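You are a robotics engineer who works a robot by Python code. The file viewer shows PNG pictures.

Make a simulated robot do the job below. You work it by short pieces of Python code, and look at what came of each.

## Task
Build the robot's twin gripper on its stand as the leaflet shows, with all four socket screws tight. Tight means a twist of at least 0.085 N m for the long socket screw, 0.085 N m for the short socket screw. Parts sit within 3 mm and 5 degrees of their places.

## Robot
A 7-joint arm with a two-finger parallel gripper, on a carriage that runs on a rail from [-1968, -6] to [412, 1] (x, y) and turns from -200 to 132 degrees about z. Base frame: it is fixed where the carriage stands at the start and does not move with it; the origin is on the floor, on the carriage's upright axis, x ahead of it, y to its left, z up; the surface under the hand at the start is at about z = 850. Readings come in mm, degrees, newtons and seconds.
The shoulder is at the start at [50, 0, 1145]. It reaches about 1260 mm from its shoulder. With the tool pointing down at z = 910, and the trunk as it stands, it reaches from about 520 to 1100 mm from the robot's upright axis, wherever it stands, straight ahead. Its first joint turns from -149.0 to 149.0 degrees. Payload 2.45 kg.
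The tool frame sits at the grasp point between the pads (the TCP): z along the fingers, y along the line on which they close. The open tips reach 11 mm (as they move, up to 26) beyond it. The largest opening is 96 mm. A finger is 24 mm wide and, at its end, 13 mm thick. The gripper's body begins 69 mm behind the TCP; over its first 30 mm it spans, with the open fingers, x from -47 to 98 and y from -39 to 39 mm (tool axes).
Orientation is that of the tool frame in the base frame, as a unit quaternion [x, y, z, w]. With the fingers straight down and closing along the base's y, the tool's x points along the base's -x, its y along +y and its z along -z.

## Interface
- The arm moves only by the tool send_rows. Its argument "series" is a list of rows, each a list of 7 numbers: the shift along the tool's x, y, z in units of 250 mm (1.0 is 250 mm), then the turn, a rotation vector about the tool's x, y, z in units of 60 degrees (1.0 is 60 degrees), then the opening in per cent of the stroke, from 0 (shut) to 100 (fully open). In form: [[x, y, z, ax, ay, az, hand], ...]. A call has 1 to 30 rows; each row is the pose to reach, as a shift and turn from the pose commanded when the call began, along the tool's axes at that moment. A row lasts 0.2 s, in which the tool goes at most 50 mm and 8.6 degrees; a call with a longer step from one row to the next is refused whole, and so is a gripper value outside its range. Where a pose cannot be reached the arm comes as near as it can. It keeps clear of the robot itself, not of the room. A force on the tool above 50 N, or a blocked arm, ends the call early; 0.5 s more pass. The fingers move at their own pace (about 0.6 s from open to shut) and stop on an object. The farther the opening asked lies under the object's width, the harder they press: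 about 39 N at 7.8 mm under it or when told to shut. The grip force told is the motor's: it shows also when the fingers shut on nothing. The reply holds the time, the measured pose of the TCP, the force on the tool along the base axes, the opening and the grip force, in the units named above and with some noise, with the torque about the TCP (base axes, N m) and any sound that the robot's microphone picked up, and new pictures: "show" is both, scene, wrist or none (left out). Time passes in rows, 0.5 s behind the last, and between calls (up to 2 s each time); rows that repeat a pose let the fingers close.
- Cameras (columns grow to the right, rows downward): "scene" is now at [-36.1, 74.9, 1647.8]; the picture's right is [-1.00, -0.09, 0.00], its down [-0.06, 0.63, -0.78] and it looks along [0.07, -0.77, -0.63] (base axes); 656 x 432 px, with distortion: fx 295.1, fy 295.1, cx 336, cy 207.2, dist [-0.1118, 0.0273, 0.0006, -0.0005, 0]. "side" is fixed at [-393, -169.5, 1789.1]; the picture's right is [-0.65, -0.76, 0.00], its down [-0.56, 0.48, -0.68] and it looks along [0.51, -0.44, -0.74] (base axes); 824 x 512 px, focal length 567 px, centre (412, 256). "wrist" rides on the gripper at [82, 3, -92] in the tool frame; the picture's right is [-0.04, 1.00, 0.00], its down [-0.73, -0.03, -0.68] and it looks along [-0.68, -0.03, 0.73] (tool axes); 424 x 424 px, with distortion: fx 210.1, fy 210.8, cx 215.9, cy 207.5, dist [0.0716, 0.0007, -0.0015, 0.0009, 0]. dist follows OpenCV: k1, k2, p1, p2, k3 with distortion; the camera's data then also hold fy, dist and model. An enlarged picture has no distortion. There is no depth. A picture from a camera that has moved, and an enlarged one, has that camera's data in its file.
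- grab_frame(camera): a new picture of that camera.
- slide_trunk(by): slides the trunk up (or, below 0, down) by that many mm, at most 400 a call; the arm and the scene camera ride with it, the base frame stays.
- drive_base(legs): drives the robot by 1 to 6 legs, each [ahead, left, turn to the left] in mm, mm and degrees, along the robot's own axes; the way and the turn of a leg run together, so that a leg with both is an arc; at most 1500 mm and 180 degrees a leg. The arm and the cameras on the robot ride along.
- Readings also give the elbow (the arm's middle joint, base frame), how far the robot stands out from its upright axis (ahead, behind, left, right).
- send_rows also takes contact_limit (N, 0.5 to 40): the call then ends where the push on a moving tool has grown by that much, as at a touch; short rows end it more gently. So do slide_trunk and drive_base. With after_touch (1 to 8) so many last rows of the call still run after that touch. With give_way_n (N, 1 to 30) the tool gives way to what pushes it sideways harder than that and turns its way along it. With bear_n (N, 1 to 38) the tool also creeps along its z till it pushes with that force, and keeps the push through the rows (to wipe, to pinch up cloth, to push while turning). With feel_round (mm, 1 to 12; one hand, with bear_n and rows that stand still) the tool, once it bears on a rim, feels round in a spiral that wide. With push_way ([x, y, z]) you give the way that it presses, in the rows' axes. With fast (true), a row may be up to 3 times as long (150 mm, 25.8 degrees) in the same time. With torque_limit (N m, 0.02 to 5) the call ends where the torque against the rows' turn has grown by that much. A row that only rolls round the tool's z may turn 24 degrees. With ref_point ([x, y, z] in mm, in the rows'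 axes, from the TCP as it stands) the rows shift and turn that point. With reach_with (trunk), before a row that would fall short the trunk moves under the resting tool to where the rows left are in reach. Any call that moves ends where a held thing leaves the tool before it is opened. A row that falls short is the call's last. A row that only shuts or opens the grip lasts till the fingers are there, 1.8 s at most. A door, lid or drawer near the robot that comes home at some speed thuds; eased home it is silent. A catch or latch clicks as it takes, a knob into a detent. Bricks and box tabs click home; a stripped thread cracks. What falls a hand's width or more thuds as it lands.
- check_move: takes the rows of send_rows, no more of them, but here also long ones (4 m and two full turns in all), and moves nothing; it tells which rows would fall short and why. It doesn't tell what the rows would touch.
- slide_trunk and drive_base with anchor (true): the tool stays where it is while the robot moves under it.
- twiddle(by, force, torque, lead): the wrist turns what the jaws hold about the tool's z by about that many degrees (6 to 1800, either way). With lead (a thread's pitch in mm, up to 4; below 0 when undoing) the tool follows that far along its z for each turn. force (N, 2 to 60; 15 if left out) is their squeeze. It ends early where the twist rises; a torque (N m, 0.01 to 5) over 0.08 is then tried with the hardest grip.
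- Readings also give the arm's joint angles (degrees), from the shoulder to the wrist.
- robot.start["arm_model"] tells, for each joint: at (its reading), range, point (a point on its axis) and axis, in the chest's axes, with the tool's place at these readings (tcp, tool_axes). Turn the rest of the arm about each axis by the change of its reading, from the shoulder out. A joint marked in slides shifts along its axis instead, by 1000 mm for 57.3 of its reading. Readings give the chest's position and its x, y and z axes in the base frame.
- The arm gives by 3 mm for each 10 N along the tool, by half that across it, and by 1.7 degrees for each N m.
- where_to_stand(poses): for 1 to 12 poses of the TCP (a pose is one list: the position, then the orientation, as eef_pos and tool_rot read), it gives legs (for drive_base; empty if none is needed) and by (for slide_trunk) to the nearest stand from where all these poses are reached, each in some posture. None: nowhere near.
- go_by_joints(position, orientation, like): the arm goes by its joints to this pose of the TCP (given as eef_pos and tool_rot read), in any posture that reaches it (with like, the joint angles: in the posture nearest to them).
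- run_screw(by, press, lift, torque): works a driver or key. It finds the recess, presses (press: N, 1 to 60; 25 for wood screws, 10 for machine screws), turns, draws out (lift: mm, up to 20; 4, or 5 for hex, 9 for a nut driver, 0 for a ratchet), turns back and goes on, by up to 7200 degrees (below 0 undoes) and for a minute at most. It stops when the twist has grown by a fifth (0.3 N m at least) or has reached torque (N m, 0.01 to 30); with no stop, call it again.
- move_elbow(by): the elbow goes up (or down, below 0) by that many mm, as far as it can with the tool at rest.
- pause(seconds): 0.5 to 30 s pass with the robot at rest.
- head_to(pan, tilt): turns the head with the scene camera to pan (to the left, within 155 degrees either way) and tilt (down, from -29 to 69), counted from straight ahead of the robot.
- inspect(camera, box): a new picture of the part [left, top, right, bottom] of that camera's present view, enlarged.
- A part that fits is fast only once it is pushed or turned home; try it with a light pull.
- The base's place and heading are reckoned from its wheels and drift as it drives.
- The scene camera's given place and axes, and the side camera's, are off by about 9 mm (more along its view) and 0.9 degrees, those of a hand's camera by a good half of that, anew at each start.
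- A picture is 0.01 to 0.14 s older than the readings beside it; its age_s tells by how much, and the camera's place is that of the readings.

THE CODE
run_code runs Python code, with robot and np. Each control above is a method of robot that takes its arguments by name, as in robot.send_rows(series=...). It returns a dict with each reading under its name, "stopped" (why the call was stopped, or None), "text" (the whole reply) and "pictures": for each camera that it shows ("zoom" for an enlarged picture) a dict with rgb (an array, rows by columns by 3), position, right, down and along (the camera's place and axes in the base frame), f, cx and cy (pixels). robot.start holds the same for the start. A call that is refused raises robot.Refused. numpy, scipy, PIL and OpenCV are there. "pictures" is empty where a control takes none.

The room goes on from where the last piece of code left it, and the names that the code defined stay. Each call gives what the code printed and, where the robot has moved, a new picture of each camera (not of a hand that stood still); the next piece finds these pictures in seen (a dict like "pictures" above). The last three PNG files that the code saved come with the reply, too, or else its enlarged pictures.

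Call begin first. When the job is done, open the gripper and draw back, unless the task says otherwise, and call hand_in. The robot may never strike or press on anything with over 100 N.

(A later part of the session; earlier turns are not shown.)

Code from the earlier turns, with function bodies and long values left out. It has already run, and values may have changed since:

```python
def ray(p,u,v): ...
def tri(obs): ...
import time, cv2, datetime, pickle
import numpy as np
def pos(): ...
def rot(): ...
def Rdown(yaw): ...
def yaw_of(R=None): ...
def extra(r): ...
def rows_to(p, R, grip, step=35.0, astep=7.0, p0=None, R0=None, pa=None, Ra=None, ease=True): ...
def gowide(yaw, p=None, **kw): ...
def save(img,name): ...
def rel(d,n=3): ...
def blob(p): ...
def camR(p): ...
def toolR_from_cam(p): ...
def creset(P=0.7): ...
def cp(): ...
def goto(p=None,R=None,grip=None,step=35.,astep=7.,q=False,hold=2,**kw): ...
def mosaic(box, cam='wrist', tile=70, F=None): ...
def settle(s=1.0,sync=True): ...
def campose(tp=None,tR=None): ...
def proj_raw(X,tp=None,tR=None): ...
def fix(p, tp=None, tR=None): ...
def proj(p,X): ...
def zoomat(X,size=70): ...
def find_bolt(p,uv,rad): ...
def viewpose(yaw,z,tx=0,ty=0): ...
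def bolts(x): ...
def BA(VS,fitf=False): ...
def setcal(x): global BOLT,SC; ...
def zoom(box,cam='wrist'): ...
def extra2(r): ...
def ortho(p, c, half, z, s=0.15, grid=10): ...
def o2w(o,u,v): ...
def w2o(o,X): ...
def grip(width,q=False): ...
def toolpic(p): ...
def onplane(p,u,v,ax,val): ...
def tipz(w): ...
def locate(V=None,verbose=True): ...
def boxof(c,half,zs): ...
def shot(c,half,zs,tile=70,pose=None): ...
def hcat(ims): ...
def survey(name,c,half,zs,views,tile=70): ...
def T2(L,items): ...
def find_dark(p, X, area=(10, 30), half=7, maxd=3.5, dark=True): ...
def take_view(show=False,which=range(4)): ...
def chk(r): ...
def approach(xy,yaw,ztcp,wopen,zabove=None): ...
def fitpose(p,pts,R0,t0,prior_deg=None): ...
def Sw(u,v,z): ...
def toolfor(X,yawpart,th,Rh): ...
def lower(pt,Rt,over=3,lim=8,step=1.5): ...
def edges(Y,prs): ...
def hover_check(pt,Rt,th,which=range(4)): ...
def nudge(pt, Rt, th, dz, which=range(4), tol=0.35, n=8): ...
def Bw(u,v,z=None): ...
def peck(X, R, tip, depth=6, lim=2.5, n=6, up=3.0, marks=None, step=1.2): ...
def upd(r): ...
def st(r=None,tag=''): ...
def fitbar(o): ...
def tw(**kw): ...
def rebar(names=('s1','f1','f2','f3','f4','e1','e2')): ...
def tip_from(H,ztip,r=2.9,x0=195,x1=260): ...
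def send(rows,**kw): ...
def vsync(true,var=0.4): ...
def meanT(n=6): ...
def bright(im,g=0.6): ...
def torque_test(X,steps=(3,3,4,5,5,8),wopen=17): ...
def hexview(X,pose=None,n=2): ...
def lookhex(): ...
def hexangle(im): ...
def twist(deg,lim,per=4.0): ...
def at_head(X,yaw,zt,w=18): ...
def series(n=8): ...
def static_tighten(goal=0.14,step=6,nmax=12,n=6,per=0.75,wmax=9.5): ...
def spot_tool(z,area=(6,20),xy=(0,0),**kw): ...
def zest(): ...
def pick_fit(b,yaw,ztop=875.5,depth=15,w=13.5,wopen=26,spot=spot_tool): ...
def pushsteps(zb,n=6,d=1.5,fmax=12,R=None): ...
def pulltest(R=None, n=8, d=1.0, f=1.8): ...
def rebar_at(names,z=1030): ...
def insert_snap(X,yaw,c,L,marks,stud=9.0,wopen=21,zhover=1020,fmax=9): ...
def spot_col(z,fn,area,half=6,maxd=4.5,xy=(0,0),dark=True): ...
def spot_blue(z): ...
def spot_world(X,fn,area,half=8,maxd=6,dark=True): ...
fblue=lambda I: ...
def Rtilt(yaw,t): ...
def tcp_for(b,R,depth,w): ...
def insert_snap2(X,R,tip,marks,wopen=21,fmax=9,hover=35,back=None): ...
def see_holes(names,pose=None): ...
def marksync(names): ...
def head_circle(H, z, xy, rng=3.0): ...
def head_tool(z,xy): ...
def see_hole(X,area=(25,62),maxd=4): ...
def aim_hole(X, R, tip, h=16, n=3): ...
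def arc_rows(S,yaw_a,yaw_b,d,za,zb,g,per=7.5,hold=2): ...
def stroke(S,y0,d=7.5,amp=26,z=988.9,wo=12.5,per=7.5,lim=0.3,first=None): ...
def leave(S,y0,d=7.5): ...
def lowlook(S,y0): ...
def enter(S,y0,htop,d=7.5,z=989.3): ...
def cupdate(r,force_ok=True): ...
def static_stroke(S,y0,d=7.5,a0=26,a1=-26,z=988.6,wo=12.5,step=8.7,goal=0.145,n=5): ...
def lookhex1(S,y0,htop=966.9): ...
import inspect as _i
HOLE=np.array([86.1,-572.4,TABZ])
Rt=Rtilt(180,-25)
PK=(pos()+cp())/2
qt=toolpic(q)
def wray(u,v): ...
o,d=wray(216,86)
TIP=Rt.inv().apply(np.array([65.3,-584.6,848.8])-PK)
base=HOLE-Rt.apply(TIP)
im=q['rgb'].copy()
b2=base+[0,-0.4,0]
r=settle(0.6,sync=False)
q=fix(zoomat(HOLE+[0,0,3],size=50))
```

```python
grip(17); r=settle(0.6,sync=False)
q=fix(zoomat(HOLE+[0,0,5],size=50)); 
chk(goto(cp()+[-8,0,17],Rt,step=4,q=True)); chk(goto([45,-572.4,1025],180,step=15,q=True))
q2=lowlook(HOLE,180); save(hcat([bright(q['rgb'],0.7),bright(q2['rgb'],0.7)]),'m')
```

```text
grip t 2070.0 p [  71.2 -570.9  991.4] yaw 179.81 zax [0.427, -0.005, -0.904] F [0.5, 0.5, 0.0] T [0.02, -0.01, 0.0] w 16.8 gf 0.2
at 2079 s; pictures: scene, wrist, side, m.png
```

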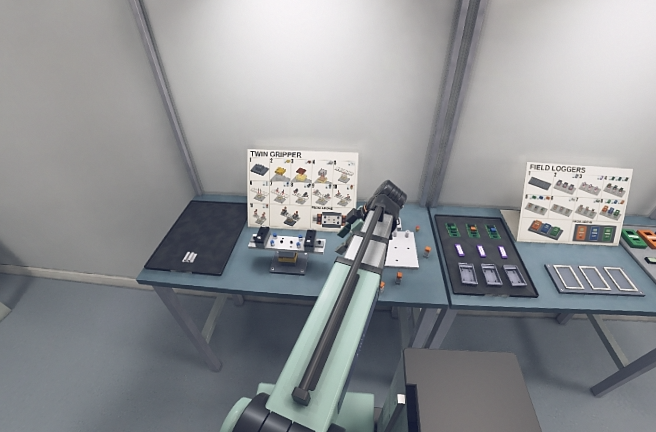

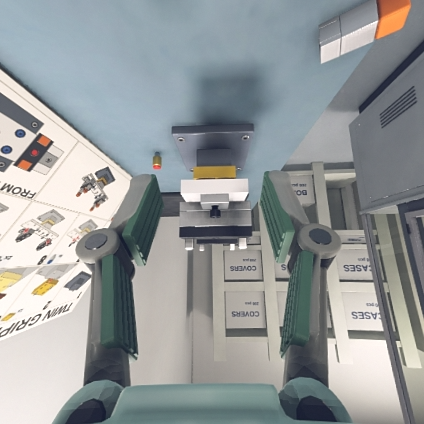

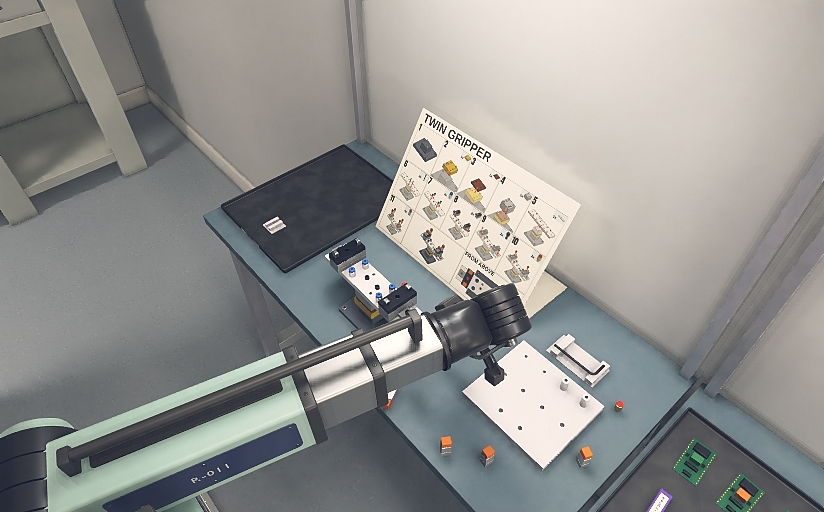

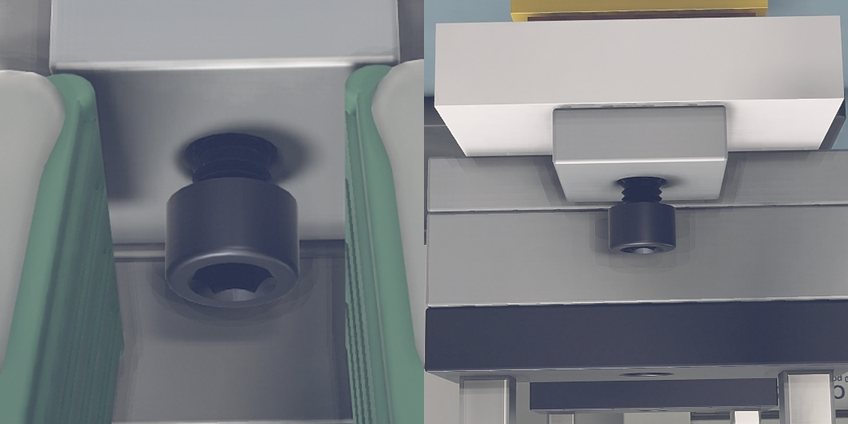

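```python
chk(goto([20,-572.4,1020],180,grip=16/.96,q=True))
S1=enter(HOLE,180,970.7,d=7.5,z=989.6); print(S1)
for k in range(8):
    s,Tz=stroke(S1,180,z=989.6,first=(k==0))
    if s: break
```

```text
head at [  84.65 -572.59  970.67]
  head at [  85.26 -571.52  970.67]
[  84.95 -572.05  970.67]
  open F [-0.11, 0.2, -0.22] | w 9.9 -> 9.9 F [-2.04, -0.33, 0.27] Tz 0.01 z 989.4 
  open F [0.33, 0.3, 0.02] | w 9.6 -> 9.6 F [-0.02, 0.47, -0.05] Tz 0.01 z 988.1 
  open F [0.01, 0.13, -0.34] | w 9.7 -> 9.7 F [2.17, -0.32, -0.17] Tz -0.01 z 988.9 
  open F [0.08, 0.28, 0.05] | w 10.1 -> 10.1 F [0.58, 0.89, 1.91] Tz -0.02 z 989.6 
  open F [-0.12, 0.04, 0.13] | w 10.1 -> 10.1 F [2.14, 0.41, 0.23] Tz 0.02 z 990.0 
  open F [-0.7, -0.11, 0.06] | w 9.7 -> 9.7 F [3.96, -0.05, -0.03] Tz 0.02 z 989.0 
  open F [0.02, -0.2, -0.3] | w 9.5 -> 9.5 F [-1.45, -0.22, 2.75] Tz 0.03 z 990.2 
  open F [0.01, 0.3, 0.12] | w 10.0 -> 10.0 F [1.61, -0.08, 1.95] Tz -0.00 z 988.8
at 2136 s; pictures: scene, wrist, side, 2485_zoom.png, 2488_zoom.png
```

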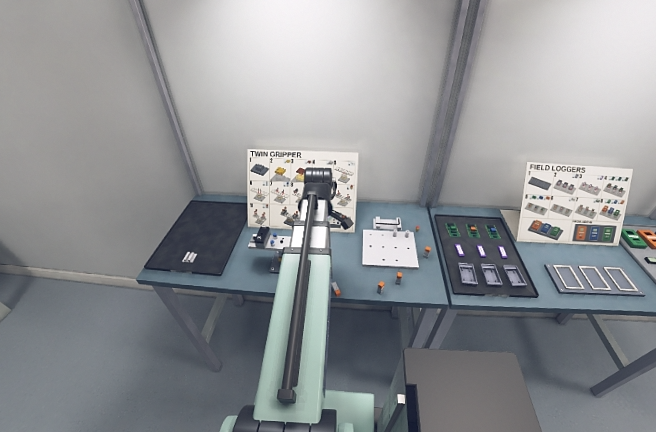

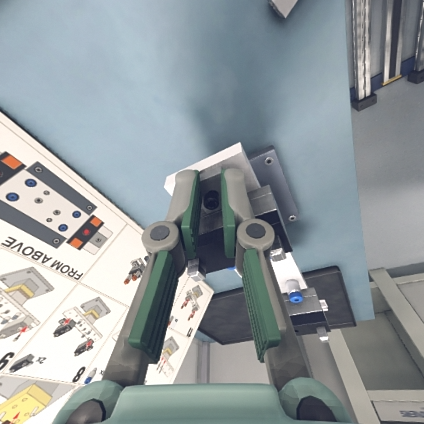

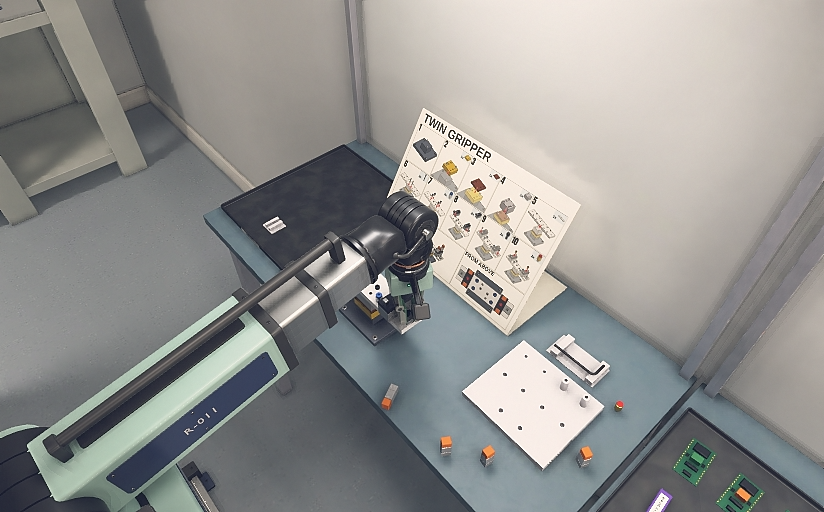

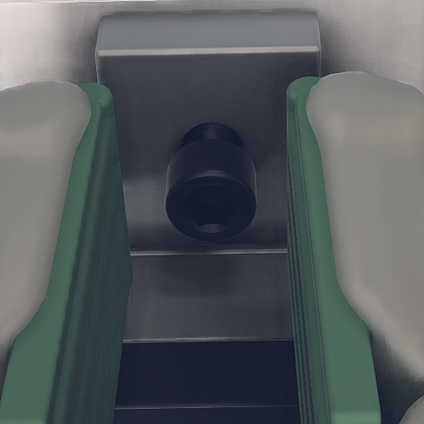

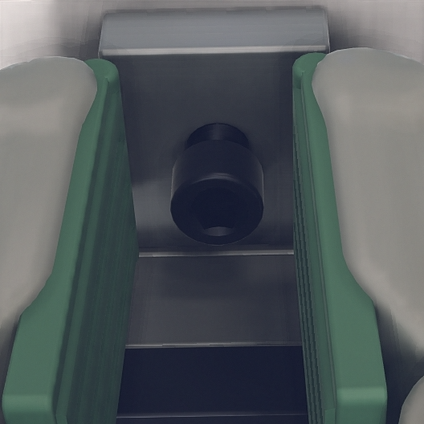

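```python
S1[0]=85.6
for k in range(8):
    s,Tz=stroke(S1,180,z=989.1)
    if s: break
leave(S1,180); q2=lowlook(HOLE,180); save(bright(q2['rgb'],0.7),'m')
```

```text
open F [-0.46, 0.15, 0.03] | w 9.6 -> 9.6 F [1.9, -0.45, 0.31] Tz 0.02 z 989.4 
  open F [-0.19, 0.02, -0.06] | w 9.4 -> 9.4 F [1.93, -0.59, -0.05] Tz 0.03 z 988.4 
  open F [-0.28, -0.2, -0.1] | w 10.1 -> 10.1 F [-1.91, -0.34, -0.06] Tz -0.00 z 988.7 
  open F [-0.01, 0.19, 0.06] | w 10.0 -> 10.0 F [-1.57, -0.04, 5.03] Tz 0.02 z 990.2 
  open F [0.13, -0.16, -0.03] | w 9.5 -> 9.5 F [-1.78, -1.28, 0.03] Tz -0.01 z 989.3 
  open F [0.33, 0.1, -0.14] | w 9.6 -> 9.6 F [0.33, 0.5, -0.2] Tz 0.01 z 989.1 
  open F [0.02, -0.1, -0.4] | w 9.9 -> 9.9 F [-1.39, -0.12, 0.25] Tz 0.04 z 989.2 
  open F [0.32, -0.06, -0.05] | w 8.6 -> 8.3 F [-2.73, 0.33, -0.1] Tz -0.01 z 990.3 
  (cmd/meas differ [ 2.04 -0.54  2.95] [ 1.84 -0.44  3.15] )
at 2193 s; pictures: scene, wrist, side, m.png
```

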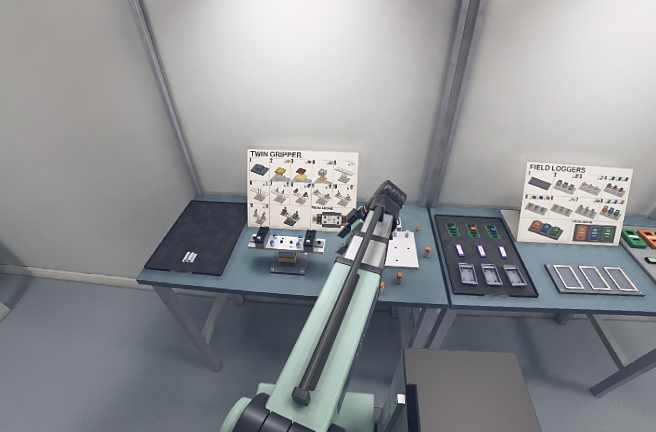

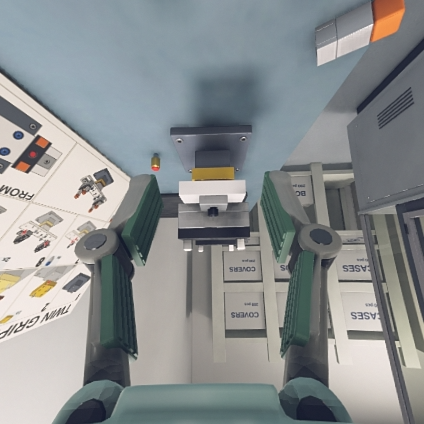

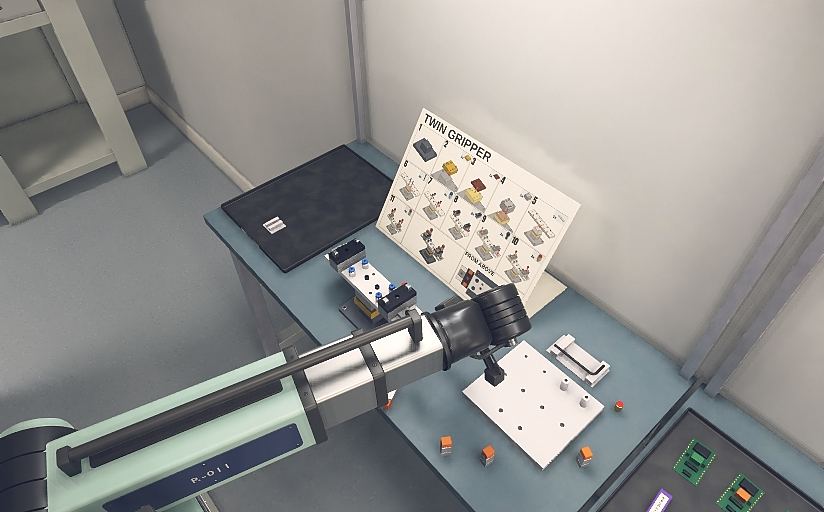

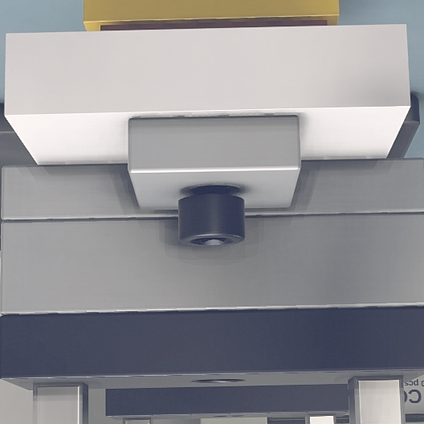

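```python
chk(goto([20,-572.4,1020],180,grip=16/.96,q=True))
S1=enter(HOLE,180,968.5,d=7.5,z=989.2); print(S1); S1[0]=(S1[0]+86.1)/2
for k in range(11):
    s,Tz=stroke(S1,180,z=988.7,first=(k==0))
    if s or Tz>0.07: break
leave(S1,180); q2=lowlook(HOLE,180); save(bright(q2['rgb'],0.7),'m')
```

```text
head at [  86.07 -572.66  968.52]
  head at [  85.96 -572.69  968.5 ]
[  86.02 -572.68  968.51]
  open F [0.28, 0.5, 0.14] | w 9.5 -> 9.5 F [-1.8, 0.07, 4.35] Tz -0.00 z 988.8 
  open F [0.2, 0.4, 1.15] | w 9.5 -> 9.5 F [-0.79, -0.33, 0.1] Tz 0.01 z 987.4 
  open F [0.27, 0.13, 0.19] | w 9.7 -> 9.7 F [1.89, 0.59, 0.17] Tz -0.01 z 987.1 
  open F [-0.09, -0.19, 0.04] | w 9.9 -> 9.9 F [-1.64, -0.36, 0.38] Tz -0.02 z 989.2 
  open F [0.55, -0.2, 0.15] | w 9.5 -> 9.5 F [1.66, -0.02, 0.35] Tz -0.02 z 989.1 
  open F [0.19, -0.08, 0.42] | w 9.7 -> 8.9 F [-1.27, 0.25, 0.31] Tz 0.02 z 988.5 
  open F [0.04, -0.16, -0.07] | w 10.3 -> 10.3 F [-1.04, 0.44, -0.13] Tz -0.03 z 987.6 
  open F [0.04, -0.57, -0.03] | w 9.4 -> 9.0 F [1.45, -1.56, 1.75] Tz -0.01 z 987.5 
  open F [0.16, -0.06, 0.06] | w 9.4 -> 9.4 F [-0.94, 0.24, -0.09] Tz 0.02 z 987.7 
  open F [0.0, 0.15, 0.22] | w 9.6 -> 9.6 F [-1.19, -1.01, -0.02] Tz 0.00 z 987.9 
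  open F [-0.17, 0.3, 0.08] | w 10.0 -> 10.0 F [-2.58, 1.11, 2.62] Tz -0.01 z 988.6 
  (cmd/meas differ [ 3.1 -0.7  0.4] [ 3.  -0.6  0.4] )
at 2277 s; pictures: scene, wrist, side, m.png
```

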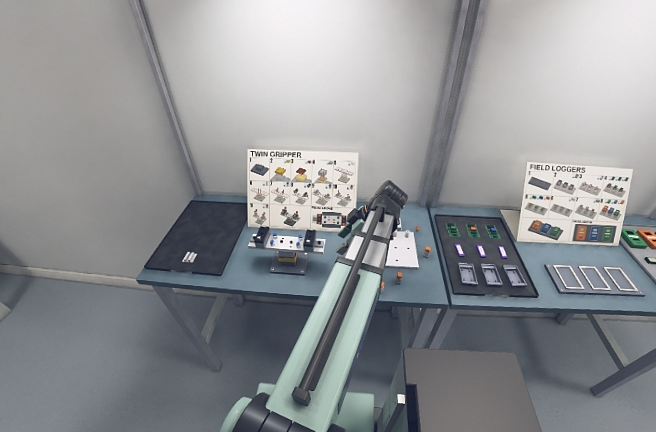

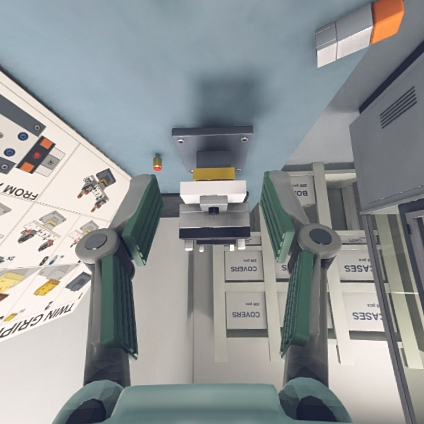

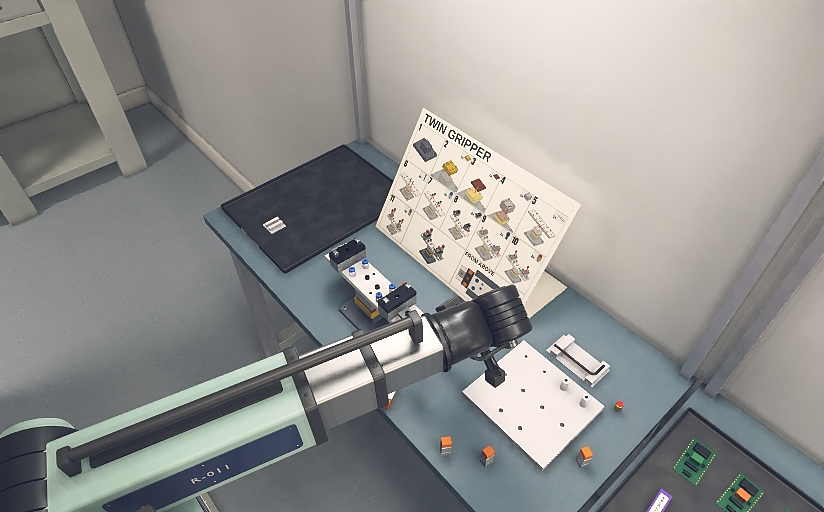

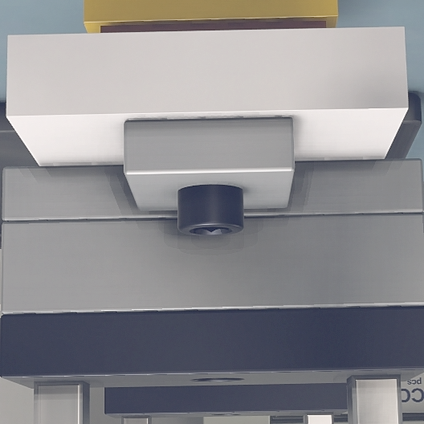

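```python
chk(goto([20,-572.4,1020],180,grip=16/.96,q=True))
S1=enter(HOLE,180,967.1,d=7.5,z=989.0); print(S1); S1[0]=(S1[0]+86.1)/2
for k in range(5):
    s,Tz=stroke(S1,180,z=988.4,first=(k==0))
    if s or Tz>0.07: break
leave(S1,180); goto(cp()+[0,0,16],180,q=True); im,X2=lookhex1(S1,180); save(im,'hex')
```

```text
head at [  85.94 -572.47  967.07]
  head at [  85.48 -571.93  967.13]
[  85.71 -572.2   967.1 ]
  open F [-0.51, 0.27, 0.19] | w 9.9 -> 9.7 F [0.75, 0.4, -0.2] Tz 0.01 z 989.2 
  open F [-0.5, -0.06, 0.1] | w 9.1 -> 9.0 F [-1.61, 1.47, 2.85] Tz 0.01 z 989.2 
  open F [-0.07, -0.04, 0.02] | w 9.1 -> 9.5 F [0.35, 1.98, -0.05] Tz 0.12 z 988.4 
head at [  85.92 -573.18  966.9 ]
at 2314 s; pictures: scene, wrist, side, hex.png
```

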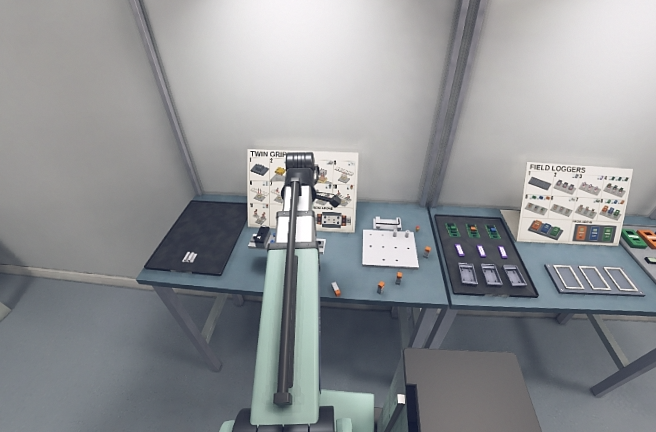

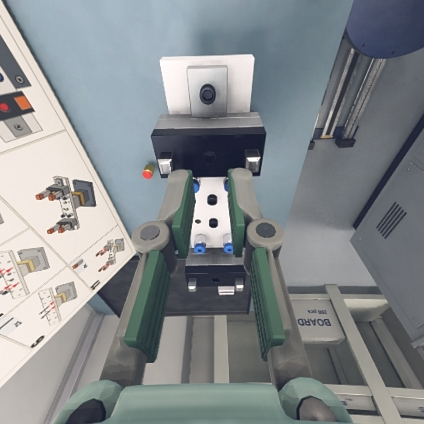

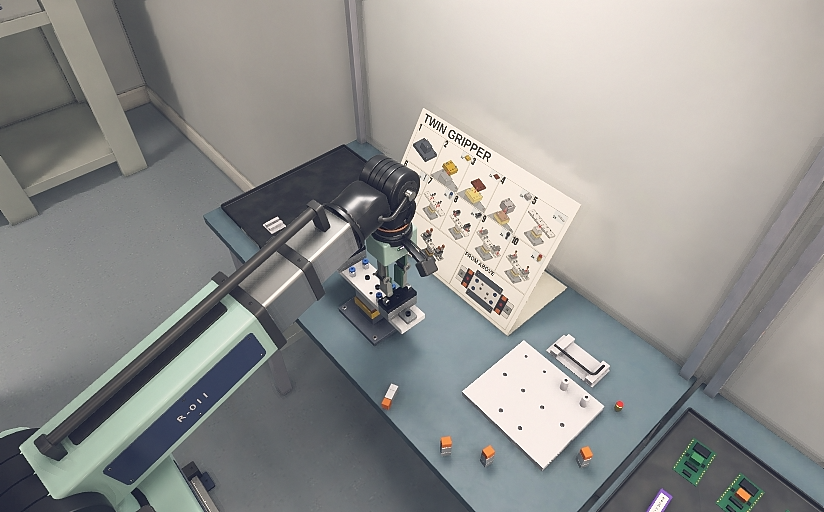

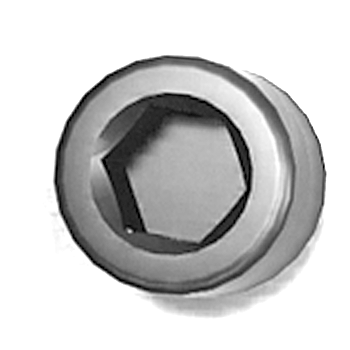

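```python
S1=enter(HOLE,180,966.9,d=7.5,z=988.4); print(S1); S1[0]=(S1[0]+86.0)/2
b=static_stroke(S1,180,d=7.5,a0=-11,a1=-30,z=987.7,step=4.8,goal=0.16); print(b)
b=static_stroke(S1,180,d=7.5,a0=30,a1=-10,z=987.7,step=5,goal=0.16); print(b)
leave(S1,180); goto(cp()+[0,0,16],180,q=True); im,X2=lookhex1(S1,180); save(im,'hex')
```

```text
head at [  85.6  -573.21  966.85]
  head at [  85.18 -572.37  966.91]
[  85.39 -572.79  966.88]
 grip w 8.8
   at -16 Tz 0.075 w 8.8 F [-2.71  0.57  2.65]
   at -20 Tz 0.070 w 8.8 F [-2.62  0.34  2.75]
   at -25 Tz 0.083 w 8.8 F [-0.38  1.14 -0.01]
   at -30 Tz 0.084 w 9.1 F [0.67 0.91 0.12]
0.08359395335866995
 grip w 9.2
   at 25 Tz 0.093 w 9.2 F [-0.44  2.04  2.8 ]
   at 20 Tz 0.083 w 9.2 F [-0.73  2.12  2.68]
   at 15 Tz 0.093 w 9.2 F [0.64 0.61 0.32]
   at 10 Tz 0.087 w 9.2 F [-0.05  0.73  2.81]
   at 5 Tz 0.093 w 9.6 F [2.81 0.33 1.76]
   at 0 Tz 0.085 w 9.6 F [-0.23  1.98  2.82]
   at -5 Tz 0.101 w 9.6 F [-0.01  0.73  2.75]
   at -10 Tz 0.091 w 9.6 F [-2.6   0.59  2.58]
0.10051970275785495
head at [  85.66 -573.11  966.9 ]
at 2390 s; pictures: scene, wrist, side, hex.png
```

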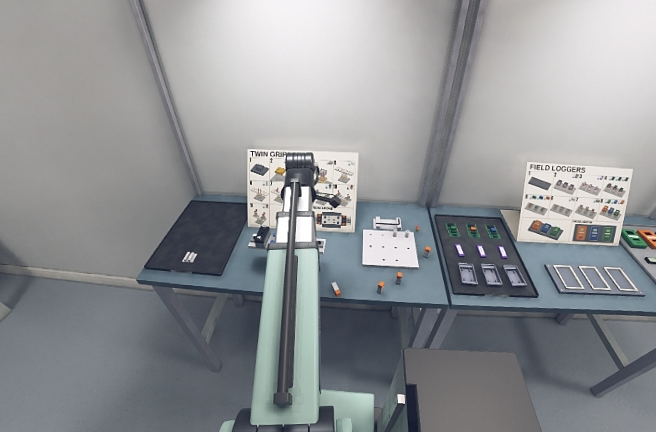

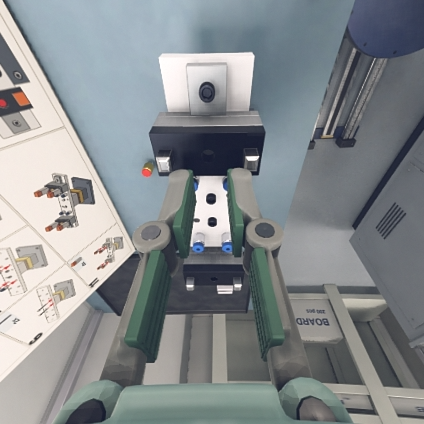

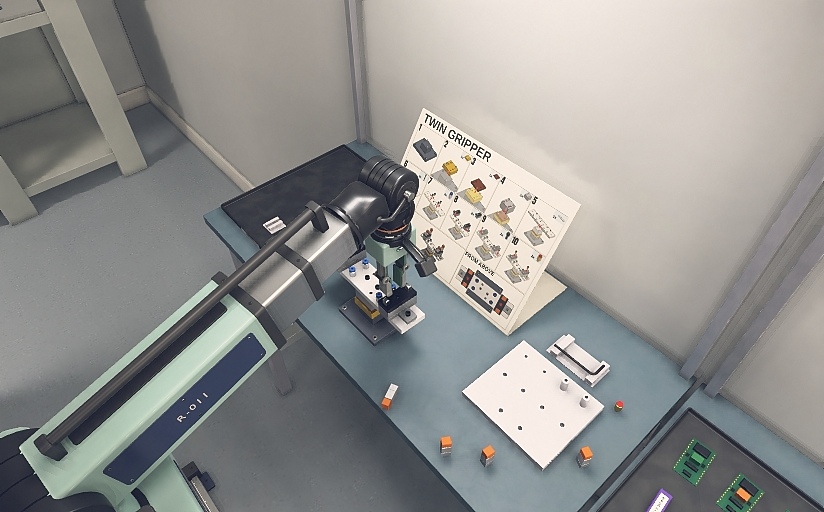

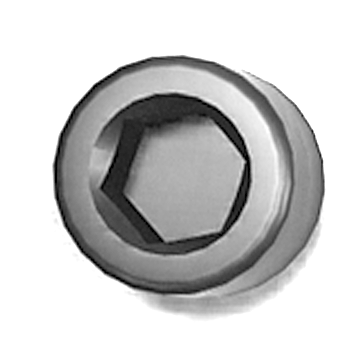

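```python
S1=enter(HOLE,180,966.9,d=6,z=988.4); print(S1); S1[0]=(S1[0]+85.8)/2
for a0,a1 in ((12,-4),(1,-15),(-9,-25)):
    b=static_stroke(S1,180,d=6,a0=a0,a1=a1,z=987.7,step=5.4,goal=0.16); print(b)
leave(S1,180,d=6); goto(cp()+[0,0,16],180,q=True); im,X2=lookhex1(S1,180); save(im,'hex')
```

```text
head at [  85.5  -572.96  966.87]
  head at [  85.54 -572.98  966.92]
[  85.52 -572.97  966.9 ]
 grip w 9.0
   at 7 Tz 0.107 w 9.0 F [-3.16  1.5   0.24]
   at 1 Tz 0.104 w 9.0 F [-3.18  1.93  2.68]
   at -4 Tz 0.086 w 9.3 F [-2.76  0.53  0.18]
0.10682640743875575
 grip w 8.7
   at -4 Tz 0.118 w 8.7 F [-0.69  2.03  2.78]
   at -10 Tz 0.107 w 9.3 F [-0.82  1.38 -0.07]
   at -15 Tz 0.113 w 9.3 F [2.02 1.06 1.59]
0.11811584919678636
 grip w 9.0
   at -14 Tz 0.126 w 9.2 F [-0.15  2.01  2.75]
   at -20 Tz 0.108 w 9.2 F [0.38 1.   0.08]
   at -25 Tz 0.100 w 9.2 F [0.32 0.94 0.03]
0.12649916847913506
  (cmd/meas differ [ 2.95 -1.09 -0.03] [ 2.95 -1.09  0.17] )
head at [  87.06 -572.87  966.9 ]
at 2458 s; pictures: scene, wrist, side, hex.png
```

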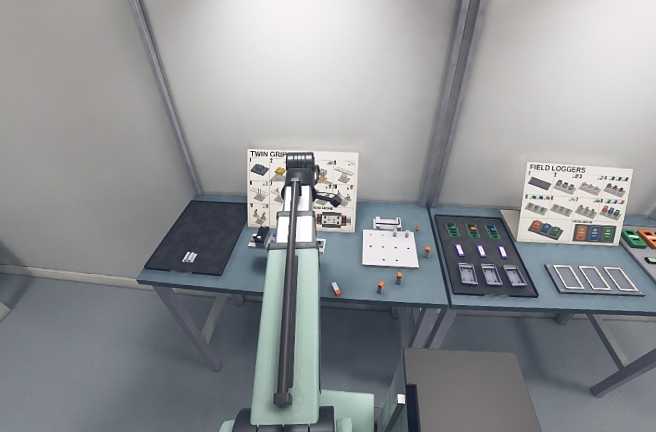

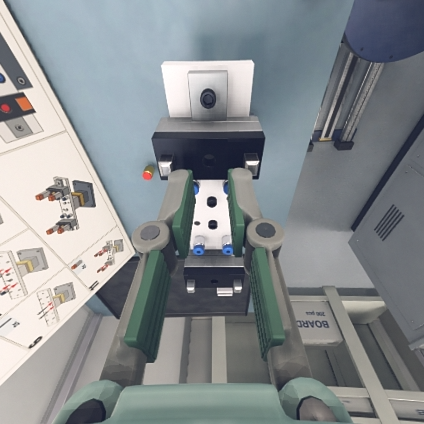

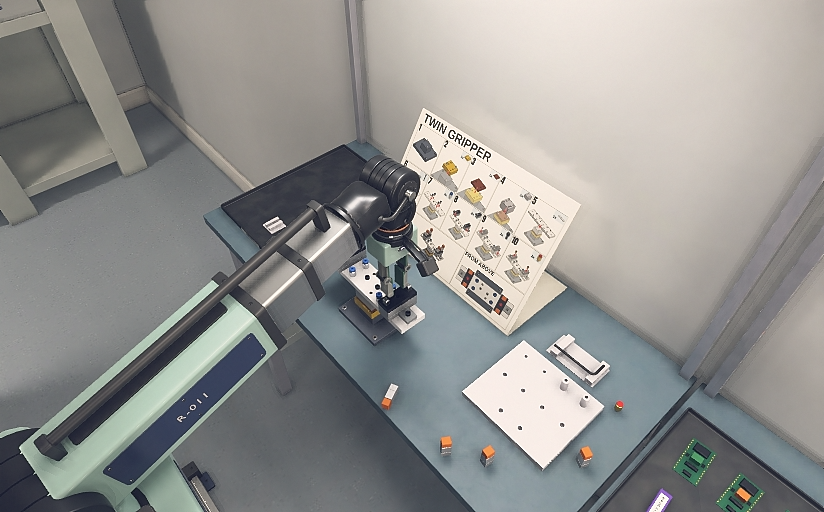

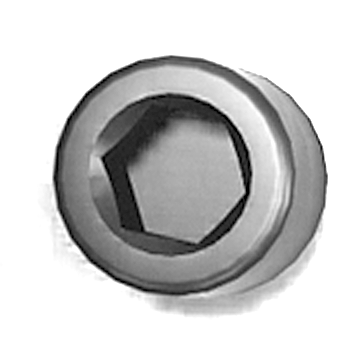

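```python
S1=enter(HOLE,180,966.9,d=8,z=988.4); print(S1); S1[0]=(S1[0]+85.8)/2
for a0,a1 in ((-13,-28),(-20,-33),(33,17),(26,8)):
    b=static_stroke(S1,180,d=8,a0=a0,a1=a1,z=987.7,step=5.4,goal=0.16); print(b)
leave(S1,180,d=8); goto(cp()+[0,0,16],180,q=True); im,X2=lookhex1(S1,180); save(im,'hex')
```

```text
head at [  86.08 -573.04  966.88]
  head at [  86.87 -573.76  966.88]
[  86.48 -573.4   966.88]
 grip w 8.9
   at -18 Tz 0.100 w 8.9 F [-2.46  0.47  3.11]
   at -23 Tz 0.105 w 8.9 F [-0.63  2.02  2.8 ]
   at -28 Tz 0.114 w 8.9 F [-0.62  1.7  -0.03]
0.11434439495530108
 grip w 8.7
   at -24 Tz 0.096 w 8.7 F [-0.12  1.71  2.84]
   at -29 Tz 0.118 w 8.7 F [0.12 0.79 2.82]
   at -33 Tz 0.113 w 9.4 F [-0.3   1.89  2.76]
0.11797631848123595
 grip w 8.6
   at 28 Tz 0.114 w 8.6 F [-0.93  0.99 -0.09]
   at 22 Tz 0.131 w 9.3 F [-3.6   2.11  2.31]
   at 17 Tz 0.142 w 9.3 F [-1.49  2.2   4.32]
0.14169400295104387
 grip w 8.9
   at 22 Tz 0.133 w 8.9 F [-0.55  1.23  0.13]
   at 17 Tz 0.137 w 9.5 F [-2.89  1.88  0.07]
   at 12 Tz 0.136 w 9.5 F [-2.63  2.44  2.53]
   at 8 Tz 0.119 w 9.6 F [-0.27  0.9   2.57]
0.13690735053513914
head at [  86.82 -573.3   966.9 ]
at 2543 s; pictures: scene, wrist, side, hex.png
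```

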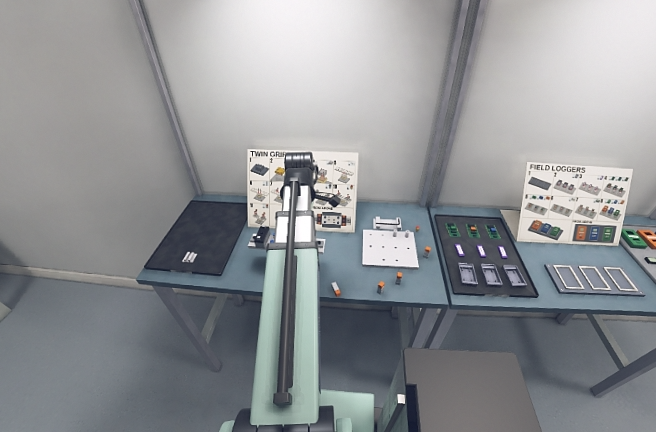

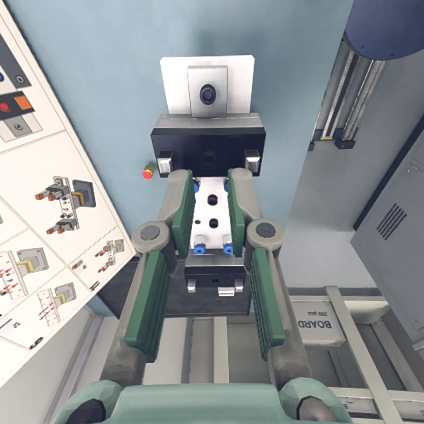

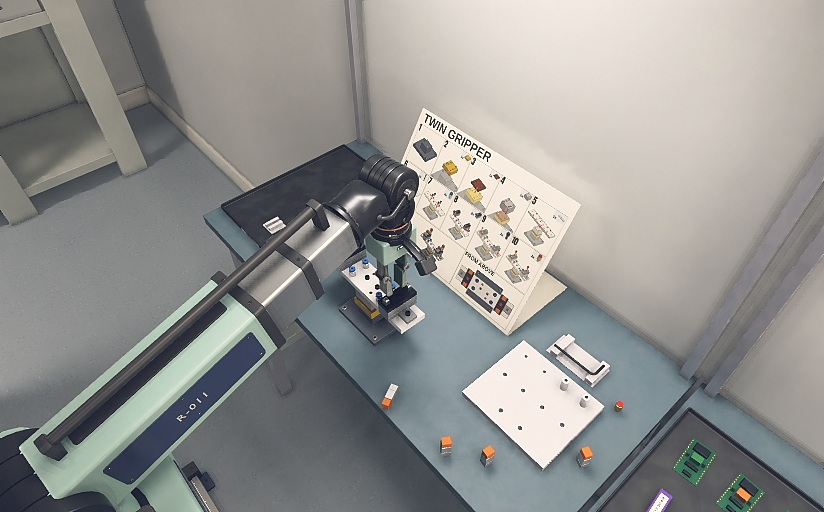

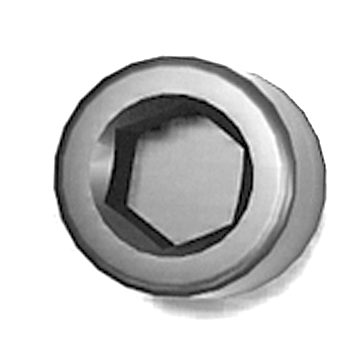

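```python
chk(goto([150,-560,1045],180,q=True)); chk(goto([200,-540,1050],90,q=True)); chk(goto([300,-570,1045],0,q=True))
S=enter([300.2,-574.8,966.9],0,966.9,d=7.5,z=988.4); print(S); S[0]=(S[0]+300.2)/2
for a0,a1 in ((29,14),(23,8),(18,2)):
    b=static_stroke(S,0,d=7.5,a0=a0,a1=a1,z=987.7,step=5.4,goal=0.16); print(b)
leave(S,0,d=7.5); goto(cp()+[0,0,16],0,q=True); im,X2=lookhex1(S,0); save(im,'hex')
```

```text
head at [ 300.52 -576.27  966.88]
  head at [ 301.01 -575.83  966.89]
[ 300.77 -576.05  966.88]
 grip w 9.0
   at 24 Tz 0.129 w 9.0 F [ 0.22 -1.84  0.22]
   at 19 Tz 0.131 w 9.1 F [ 0.31 -1.5   2.74]
   at 14 Tz 0.122 w 9.1 F [ 2.21 -1.15  3.51]
0.13062794626494612
 grip w 8.7
   at 18 Tz 0.120 w 8.7 F [ 2.81 -2.37  3.04]
   at 13 Tz 0.121 w 8.8 F [ 0.79 -2.63  2.96]
   at 8 Tz 0.134 w 8.8 F [ 2.71 -1.01  2.88]
0.13350965924019023
 grip w 8.8
   at 13 Tz 0.117 w 8.8 F [ 3.11 -0.55  0.51]
   at 7 Tz 0.113 w 9.3 F [ 0.39 -1.11  2.73]
   at 2 Tz 0.134 w 9.3 F [ 0.74 -1.05  2.84]
0.13392377951063675
head at [ 300.2  -576.79  966.9 ]
at 2615 s; pictures: scene, wrist, side, hex.png
```

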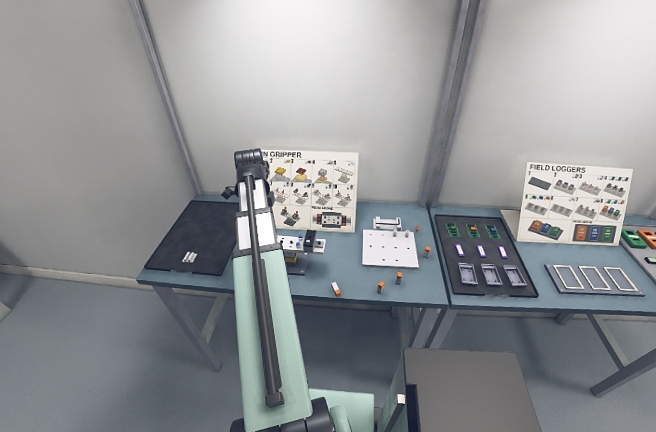

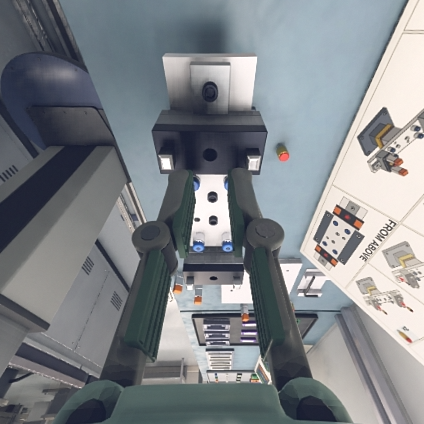

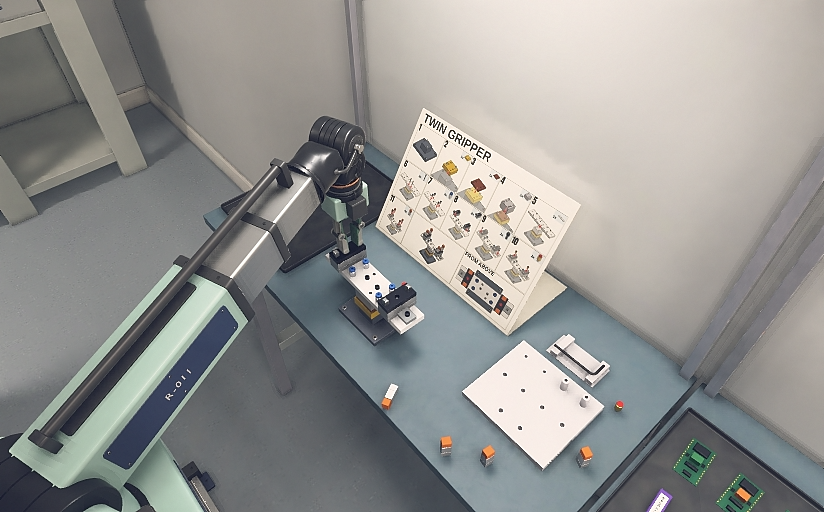

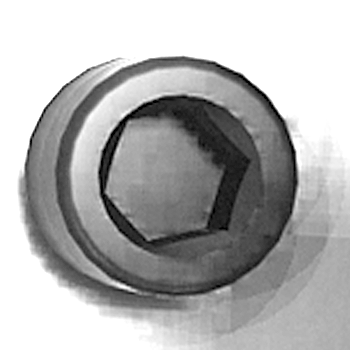

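```python
chk(goto([260,-640,1040],0,grip=60/.96,q=True)); settle()
q1=fix(zoomat(np.array([200,-660,865.]),size=50))
chk(goto([250,-680,960],0,q=True)); settle()
q2=fix(zoomat(np.array([200,-660,865.]),size=60))
save(hcat([q1['rgb'],q2['rgb']]),'m')
a=zoom([370,190,500,280],'side'); b=zoom([450,230,550,330],'side'); save(hcat([cv2.resize(a['rgb'],(800,554)),cv2.resize(b['rgb'],(554,554))]),'l')
```

```text
at 2620 s; pictures: scene, wrist, side, m.png, l.png
```

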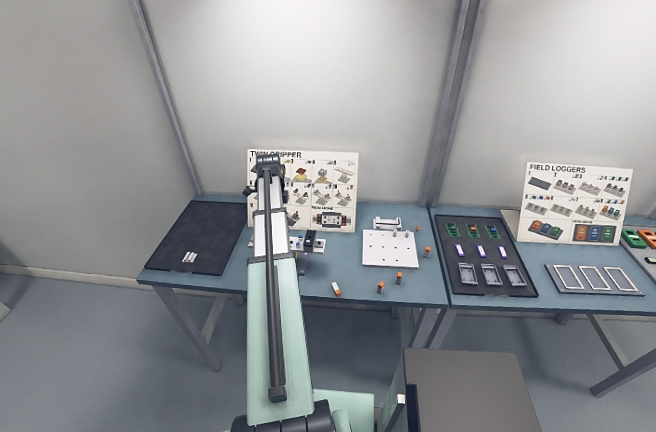

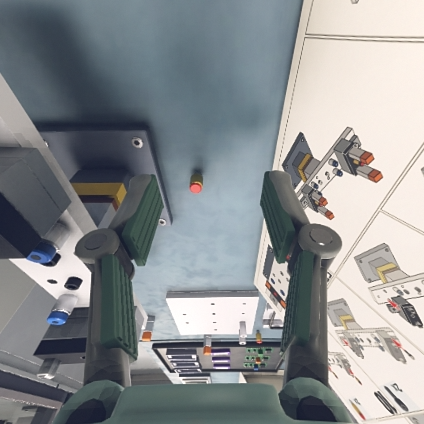

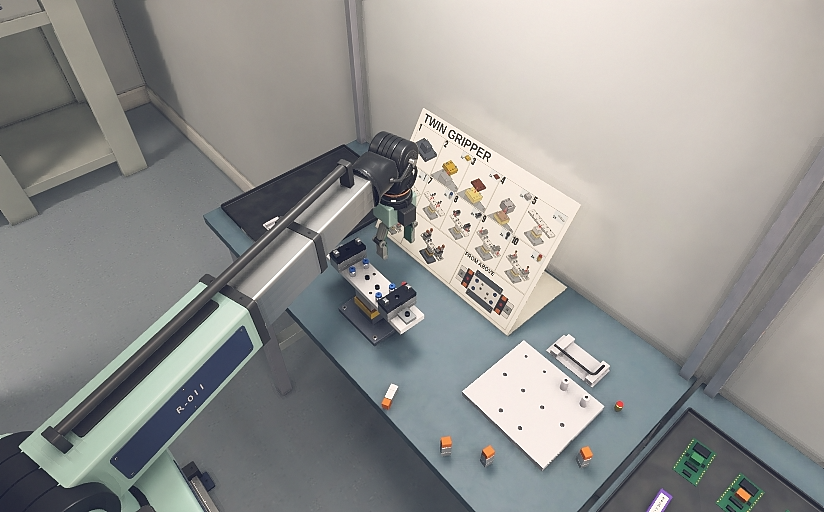

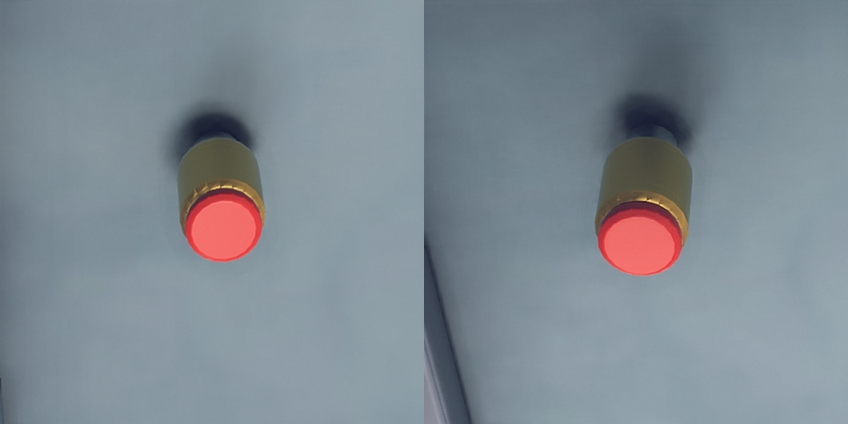

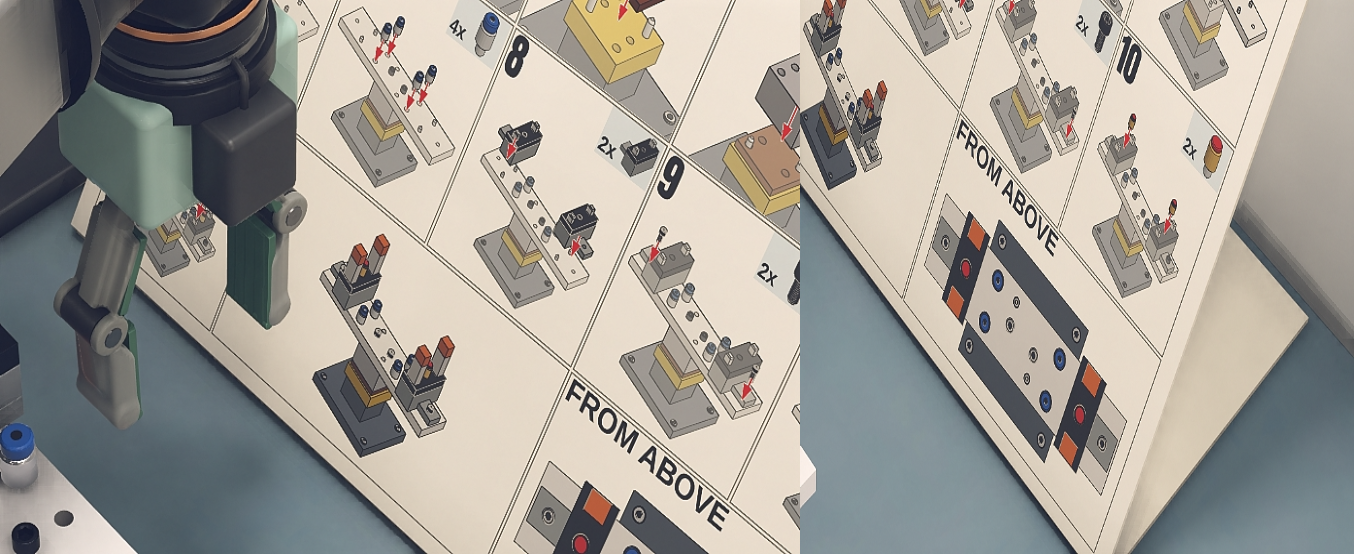

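```python
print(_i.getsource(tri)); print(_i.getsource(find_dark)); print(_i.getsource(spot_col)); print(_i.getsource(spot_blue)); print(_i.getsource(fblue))
def fred(a): return 255-np.clip((a[...,0]-a[...,1]-30)*3,0,255)
chk(goto([195,-665,950],0,q=True)); settle()
q3=fix(zoomat(np.array([200,-660,870.]),size=60)); save(q3['rgb'],'m')
def capc(q):
    a=q['rgb'].astype(float); m=((a[...,0]>225)&(a[...,1]>95)&(a[...,1]<140)&(a[...,0]-a[...,1]>100)).astype(np.uint8)
    n,l,s,c=cv2.connectedComponentsWithStats(m); i=1+s[1:,4].argmax(); return c[i],s[i]
for q in (q1,q2,q3): print(capc(q))
try: print(tri([(q,*capc(q)[0]) for q in (q1,q2,q3)]))
except Exception as e: print(e)
```

```text
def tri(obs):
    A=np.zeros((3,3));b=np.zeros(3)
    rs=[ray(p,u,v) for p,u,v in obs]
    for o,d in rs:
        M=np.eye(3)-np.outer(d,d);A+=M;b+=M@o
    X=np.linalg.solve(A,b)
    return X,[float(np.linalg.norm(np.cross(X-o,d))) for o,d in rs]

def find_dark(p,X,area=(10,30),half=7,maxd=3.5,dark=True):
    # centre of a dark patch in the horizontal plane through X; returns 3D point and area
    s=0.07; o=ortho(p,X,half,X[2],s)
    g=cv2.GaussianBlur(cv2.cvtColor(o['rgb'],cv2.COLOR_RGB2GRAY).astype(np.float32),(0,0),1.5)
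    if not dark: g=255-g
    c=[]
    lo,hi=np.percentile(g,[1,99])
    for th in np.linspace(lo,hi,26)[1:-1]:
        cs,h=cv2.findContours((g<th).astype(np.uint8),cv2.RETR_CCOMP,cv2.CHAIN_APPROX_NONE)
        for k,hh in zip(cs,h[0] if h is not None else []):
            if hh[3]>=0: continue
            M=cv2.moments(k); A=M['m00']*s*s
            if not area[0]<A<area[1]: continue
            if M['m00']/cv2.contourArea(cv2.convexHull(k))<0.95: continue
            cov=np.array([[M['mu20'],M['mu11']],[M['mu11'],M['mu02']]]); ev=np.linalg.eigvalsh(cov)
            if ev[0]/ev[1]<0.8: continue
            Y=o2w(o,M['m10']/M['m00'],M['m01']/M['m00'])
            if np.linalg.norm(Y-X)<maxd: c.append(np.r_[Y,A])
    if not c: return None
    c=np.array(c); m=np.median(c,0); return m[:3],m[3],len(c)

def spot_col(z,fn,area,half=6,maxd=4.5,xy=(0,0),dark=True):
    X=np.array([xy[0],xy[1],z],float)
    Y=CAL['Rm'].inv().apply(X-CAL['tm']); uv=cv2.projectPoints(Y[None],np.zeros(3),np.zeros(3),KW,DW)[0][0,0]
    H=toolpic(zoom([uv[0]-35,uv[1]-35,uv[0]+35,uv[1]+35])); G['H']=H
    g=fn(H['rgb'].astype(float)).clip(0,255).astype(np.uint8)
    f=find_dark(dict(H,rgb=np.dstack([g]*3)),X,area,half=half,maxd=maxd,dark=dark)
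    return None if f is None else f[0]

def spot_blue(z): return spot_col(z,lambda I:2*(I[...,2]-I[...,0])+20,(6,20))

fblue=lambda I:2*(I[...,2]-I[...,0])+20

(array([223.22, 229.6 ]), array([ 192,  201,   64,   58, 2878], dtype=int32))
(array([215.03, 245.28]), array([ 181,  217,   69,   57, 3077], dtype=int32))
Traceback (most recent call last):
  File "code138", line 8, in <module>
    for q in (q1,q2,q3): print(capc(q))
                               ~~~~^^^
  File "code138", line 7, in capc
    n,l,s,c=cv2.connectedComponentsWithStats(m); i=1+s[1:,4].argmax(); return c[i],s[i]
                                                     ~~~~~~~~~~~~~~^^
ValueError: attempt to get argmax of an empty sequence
at 2622 s; pictures: scene, wrist, side, m.png
```

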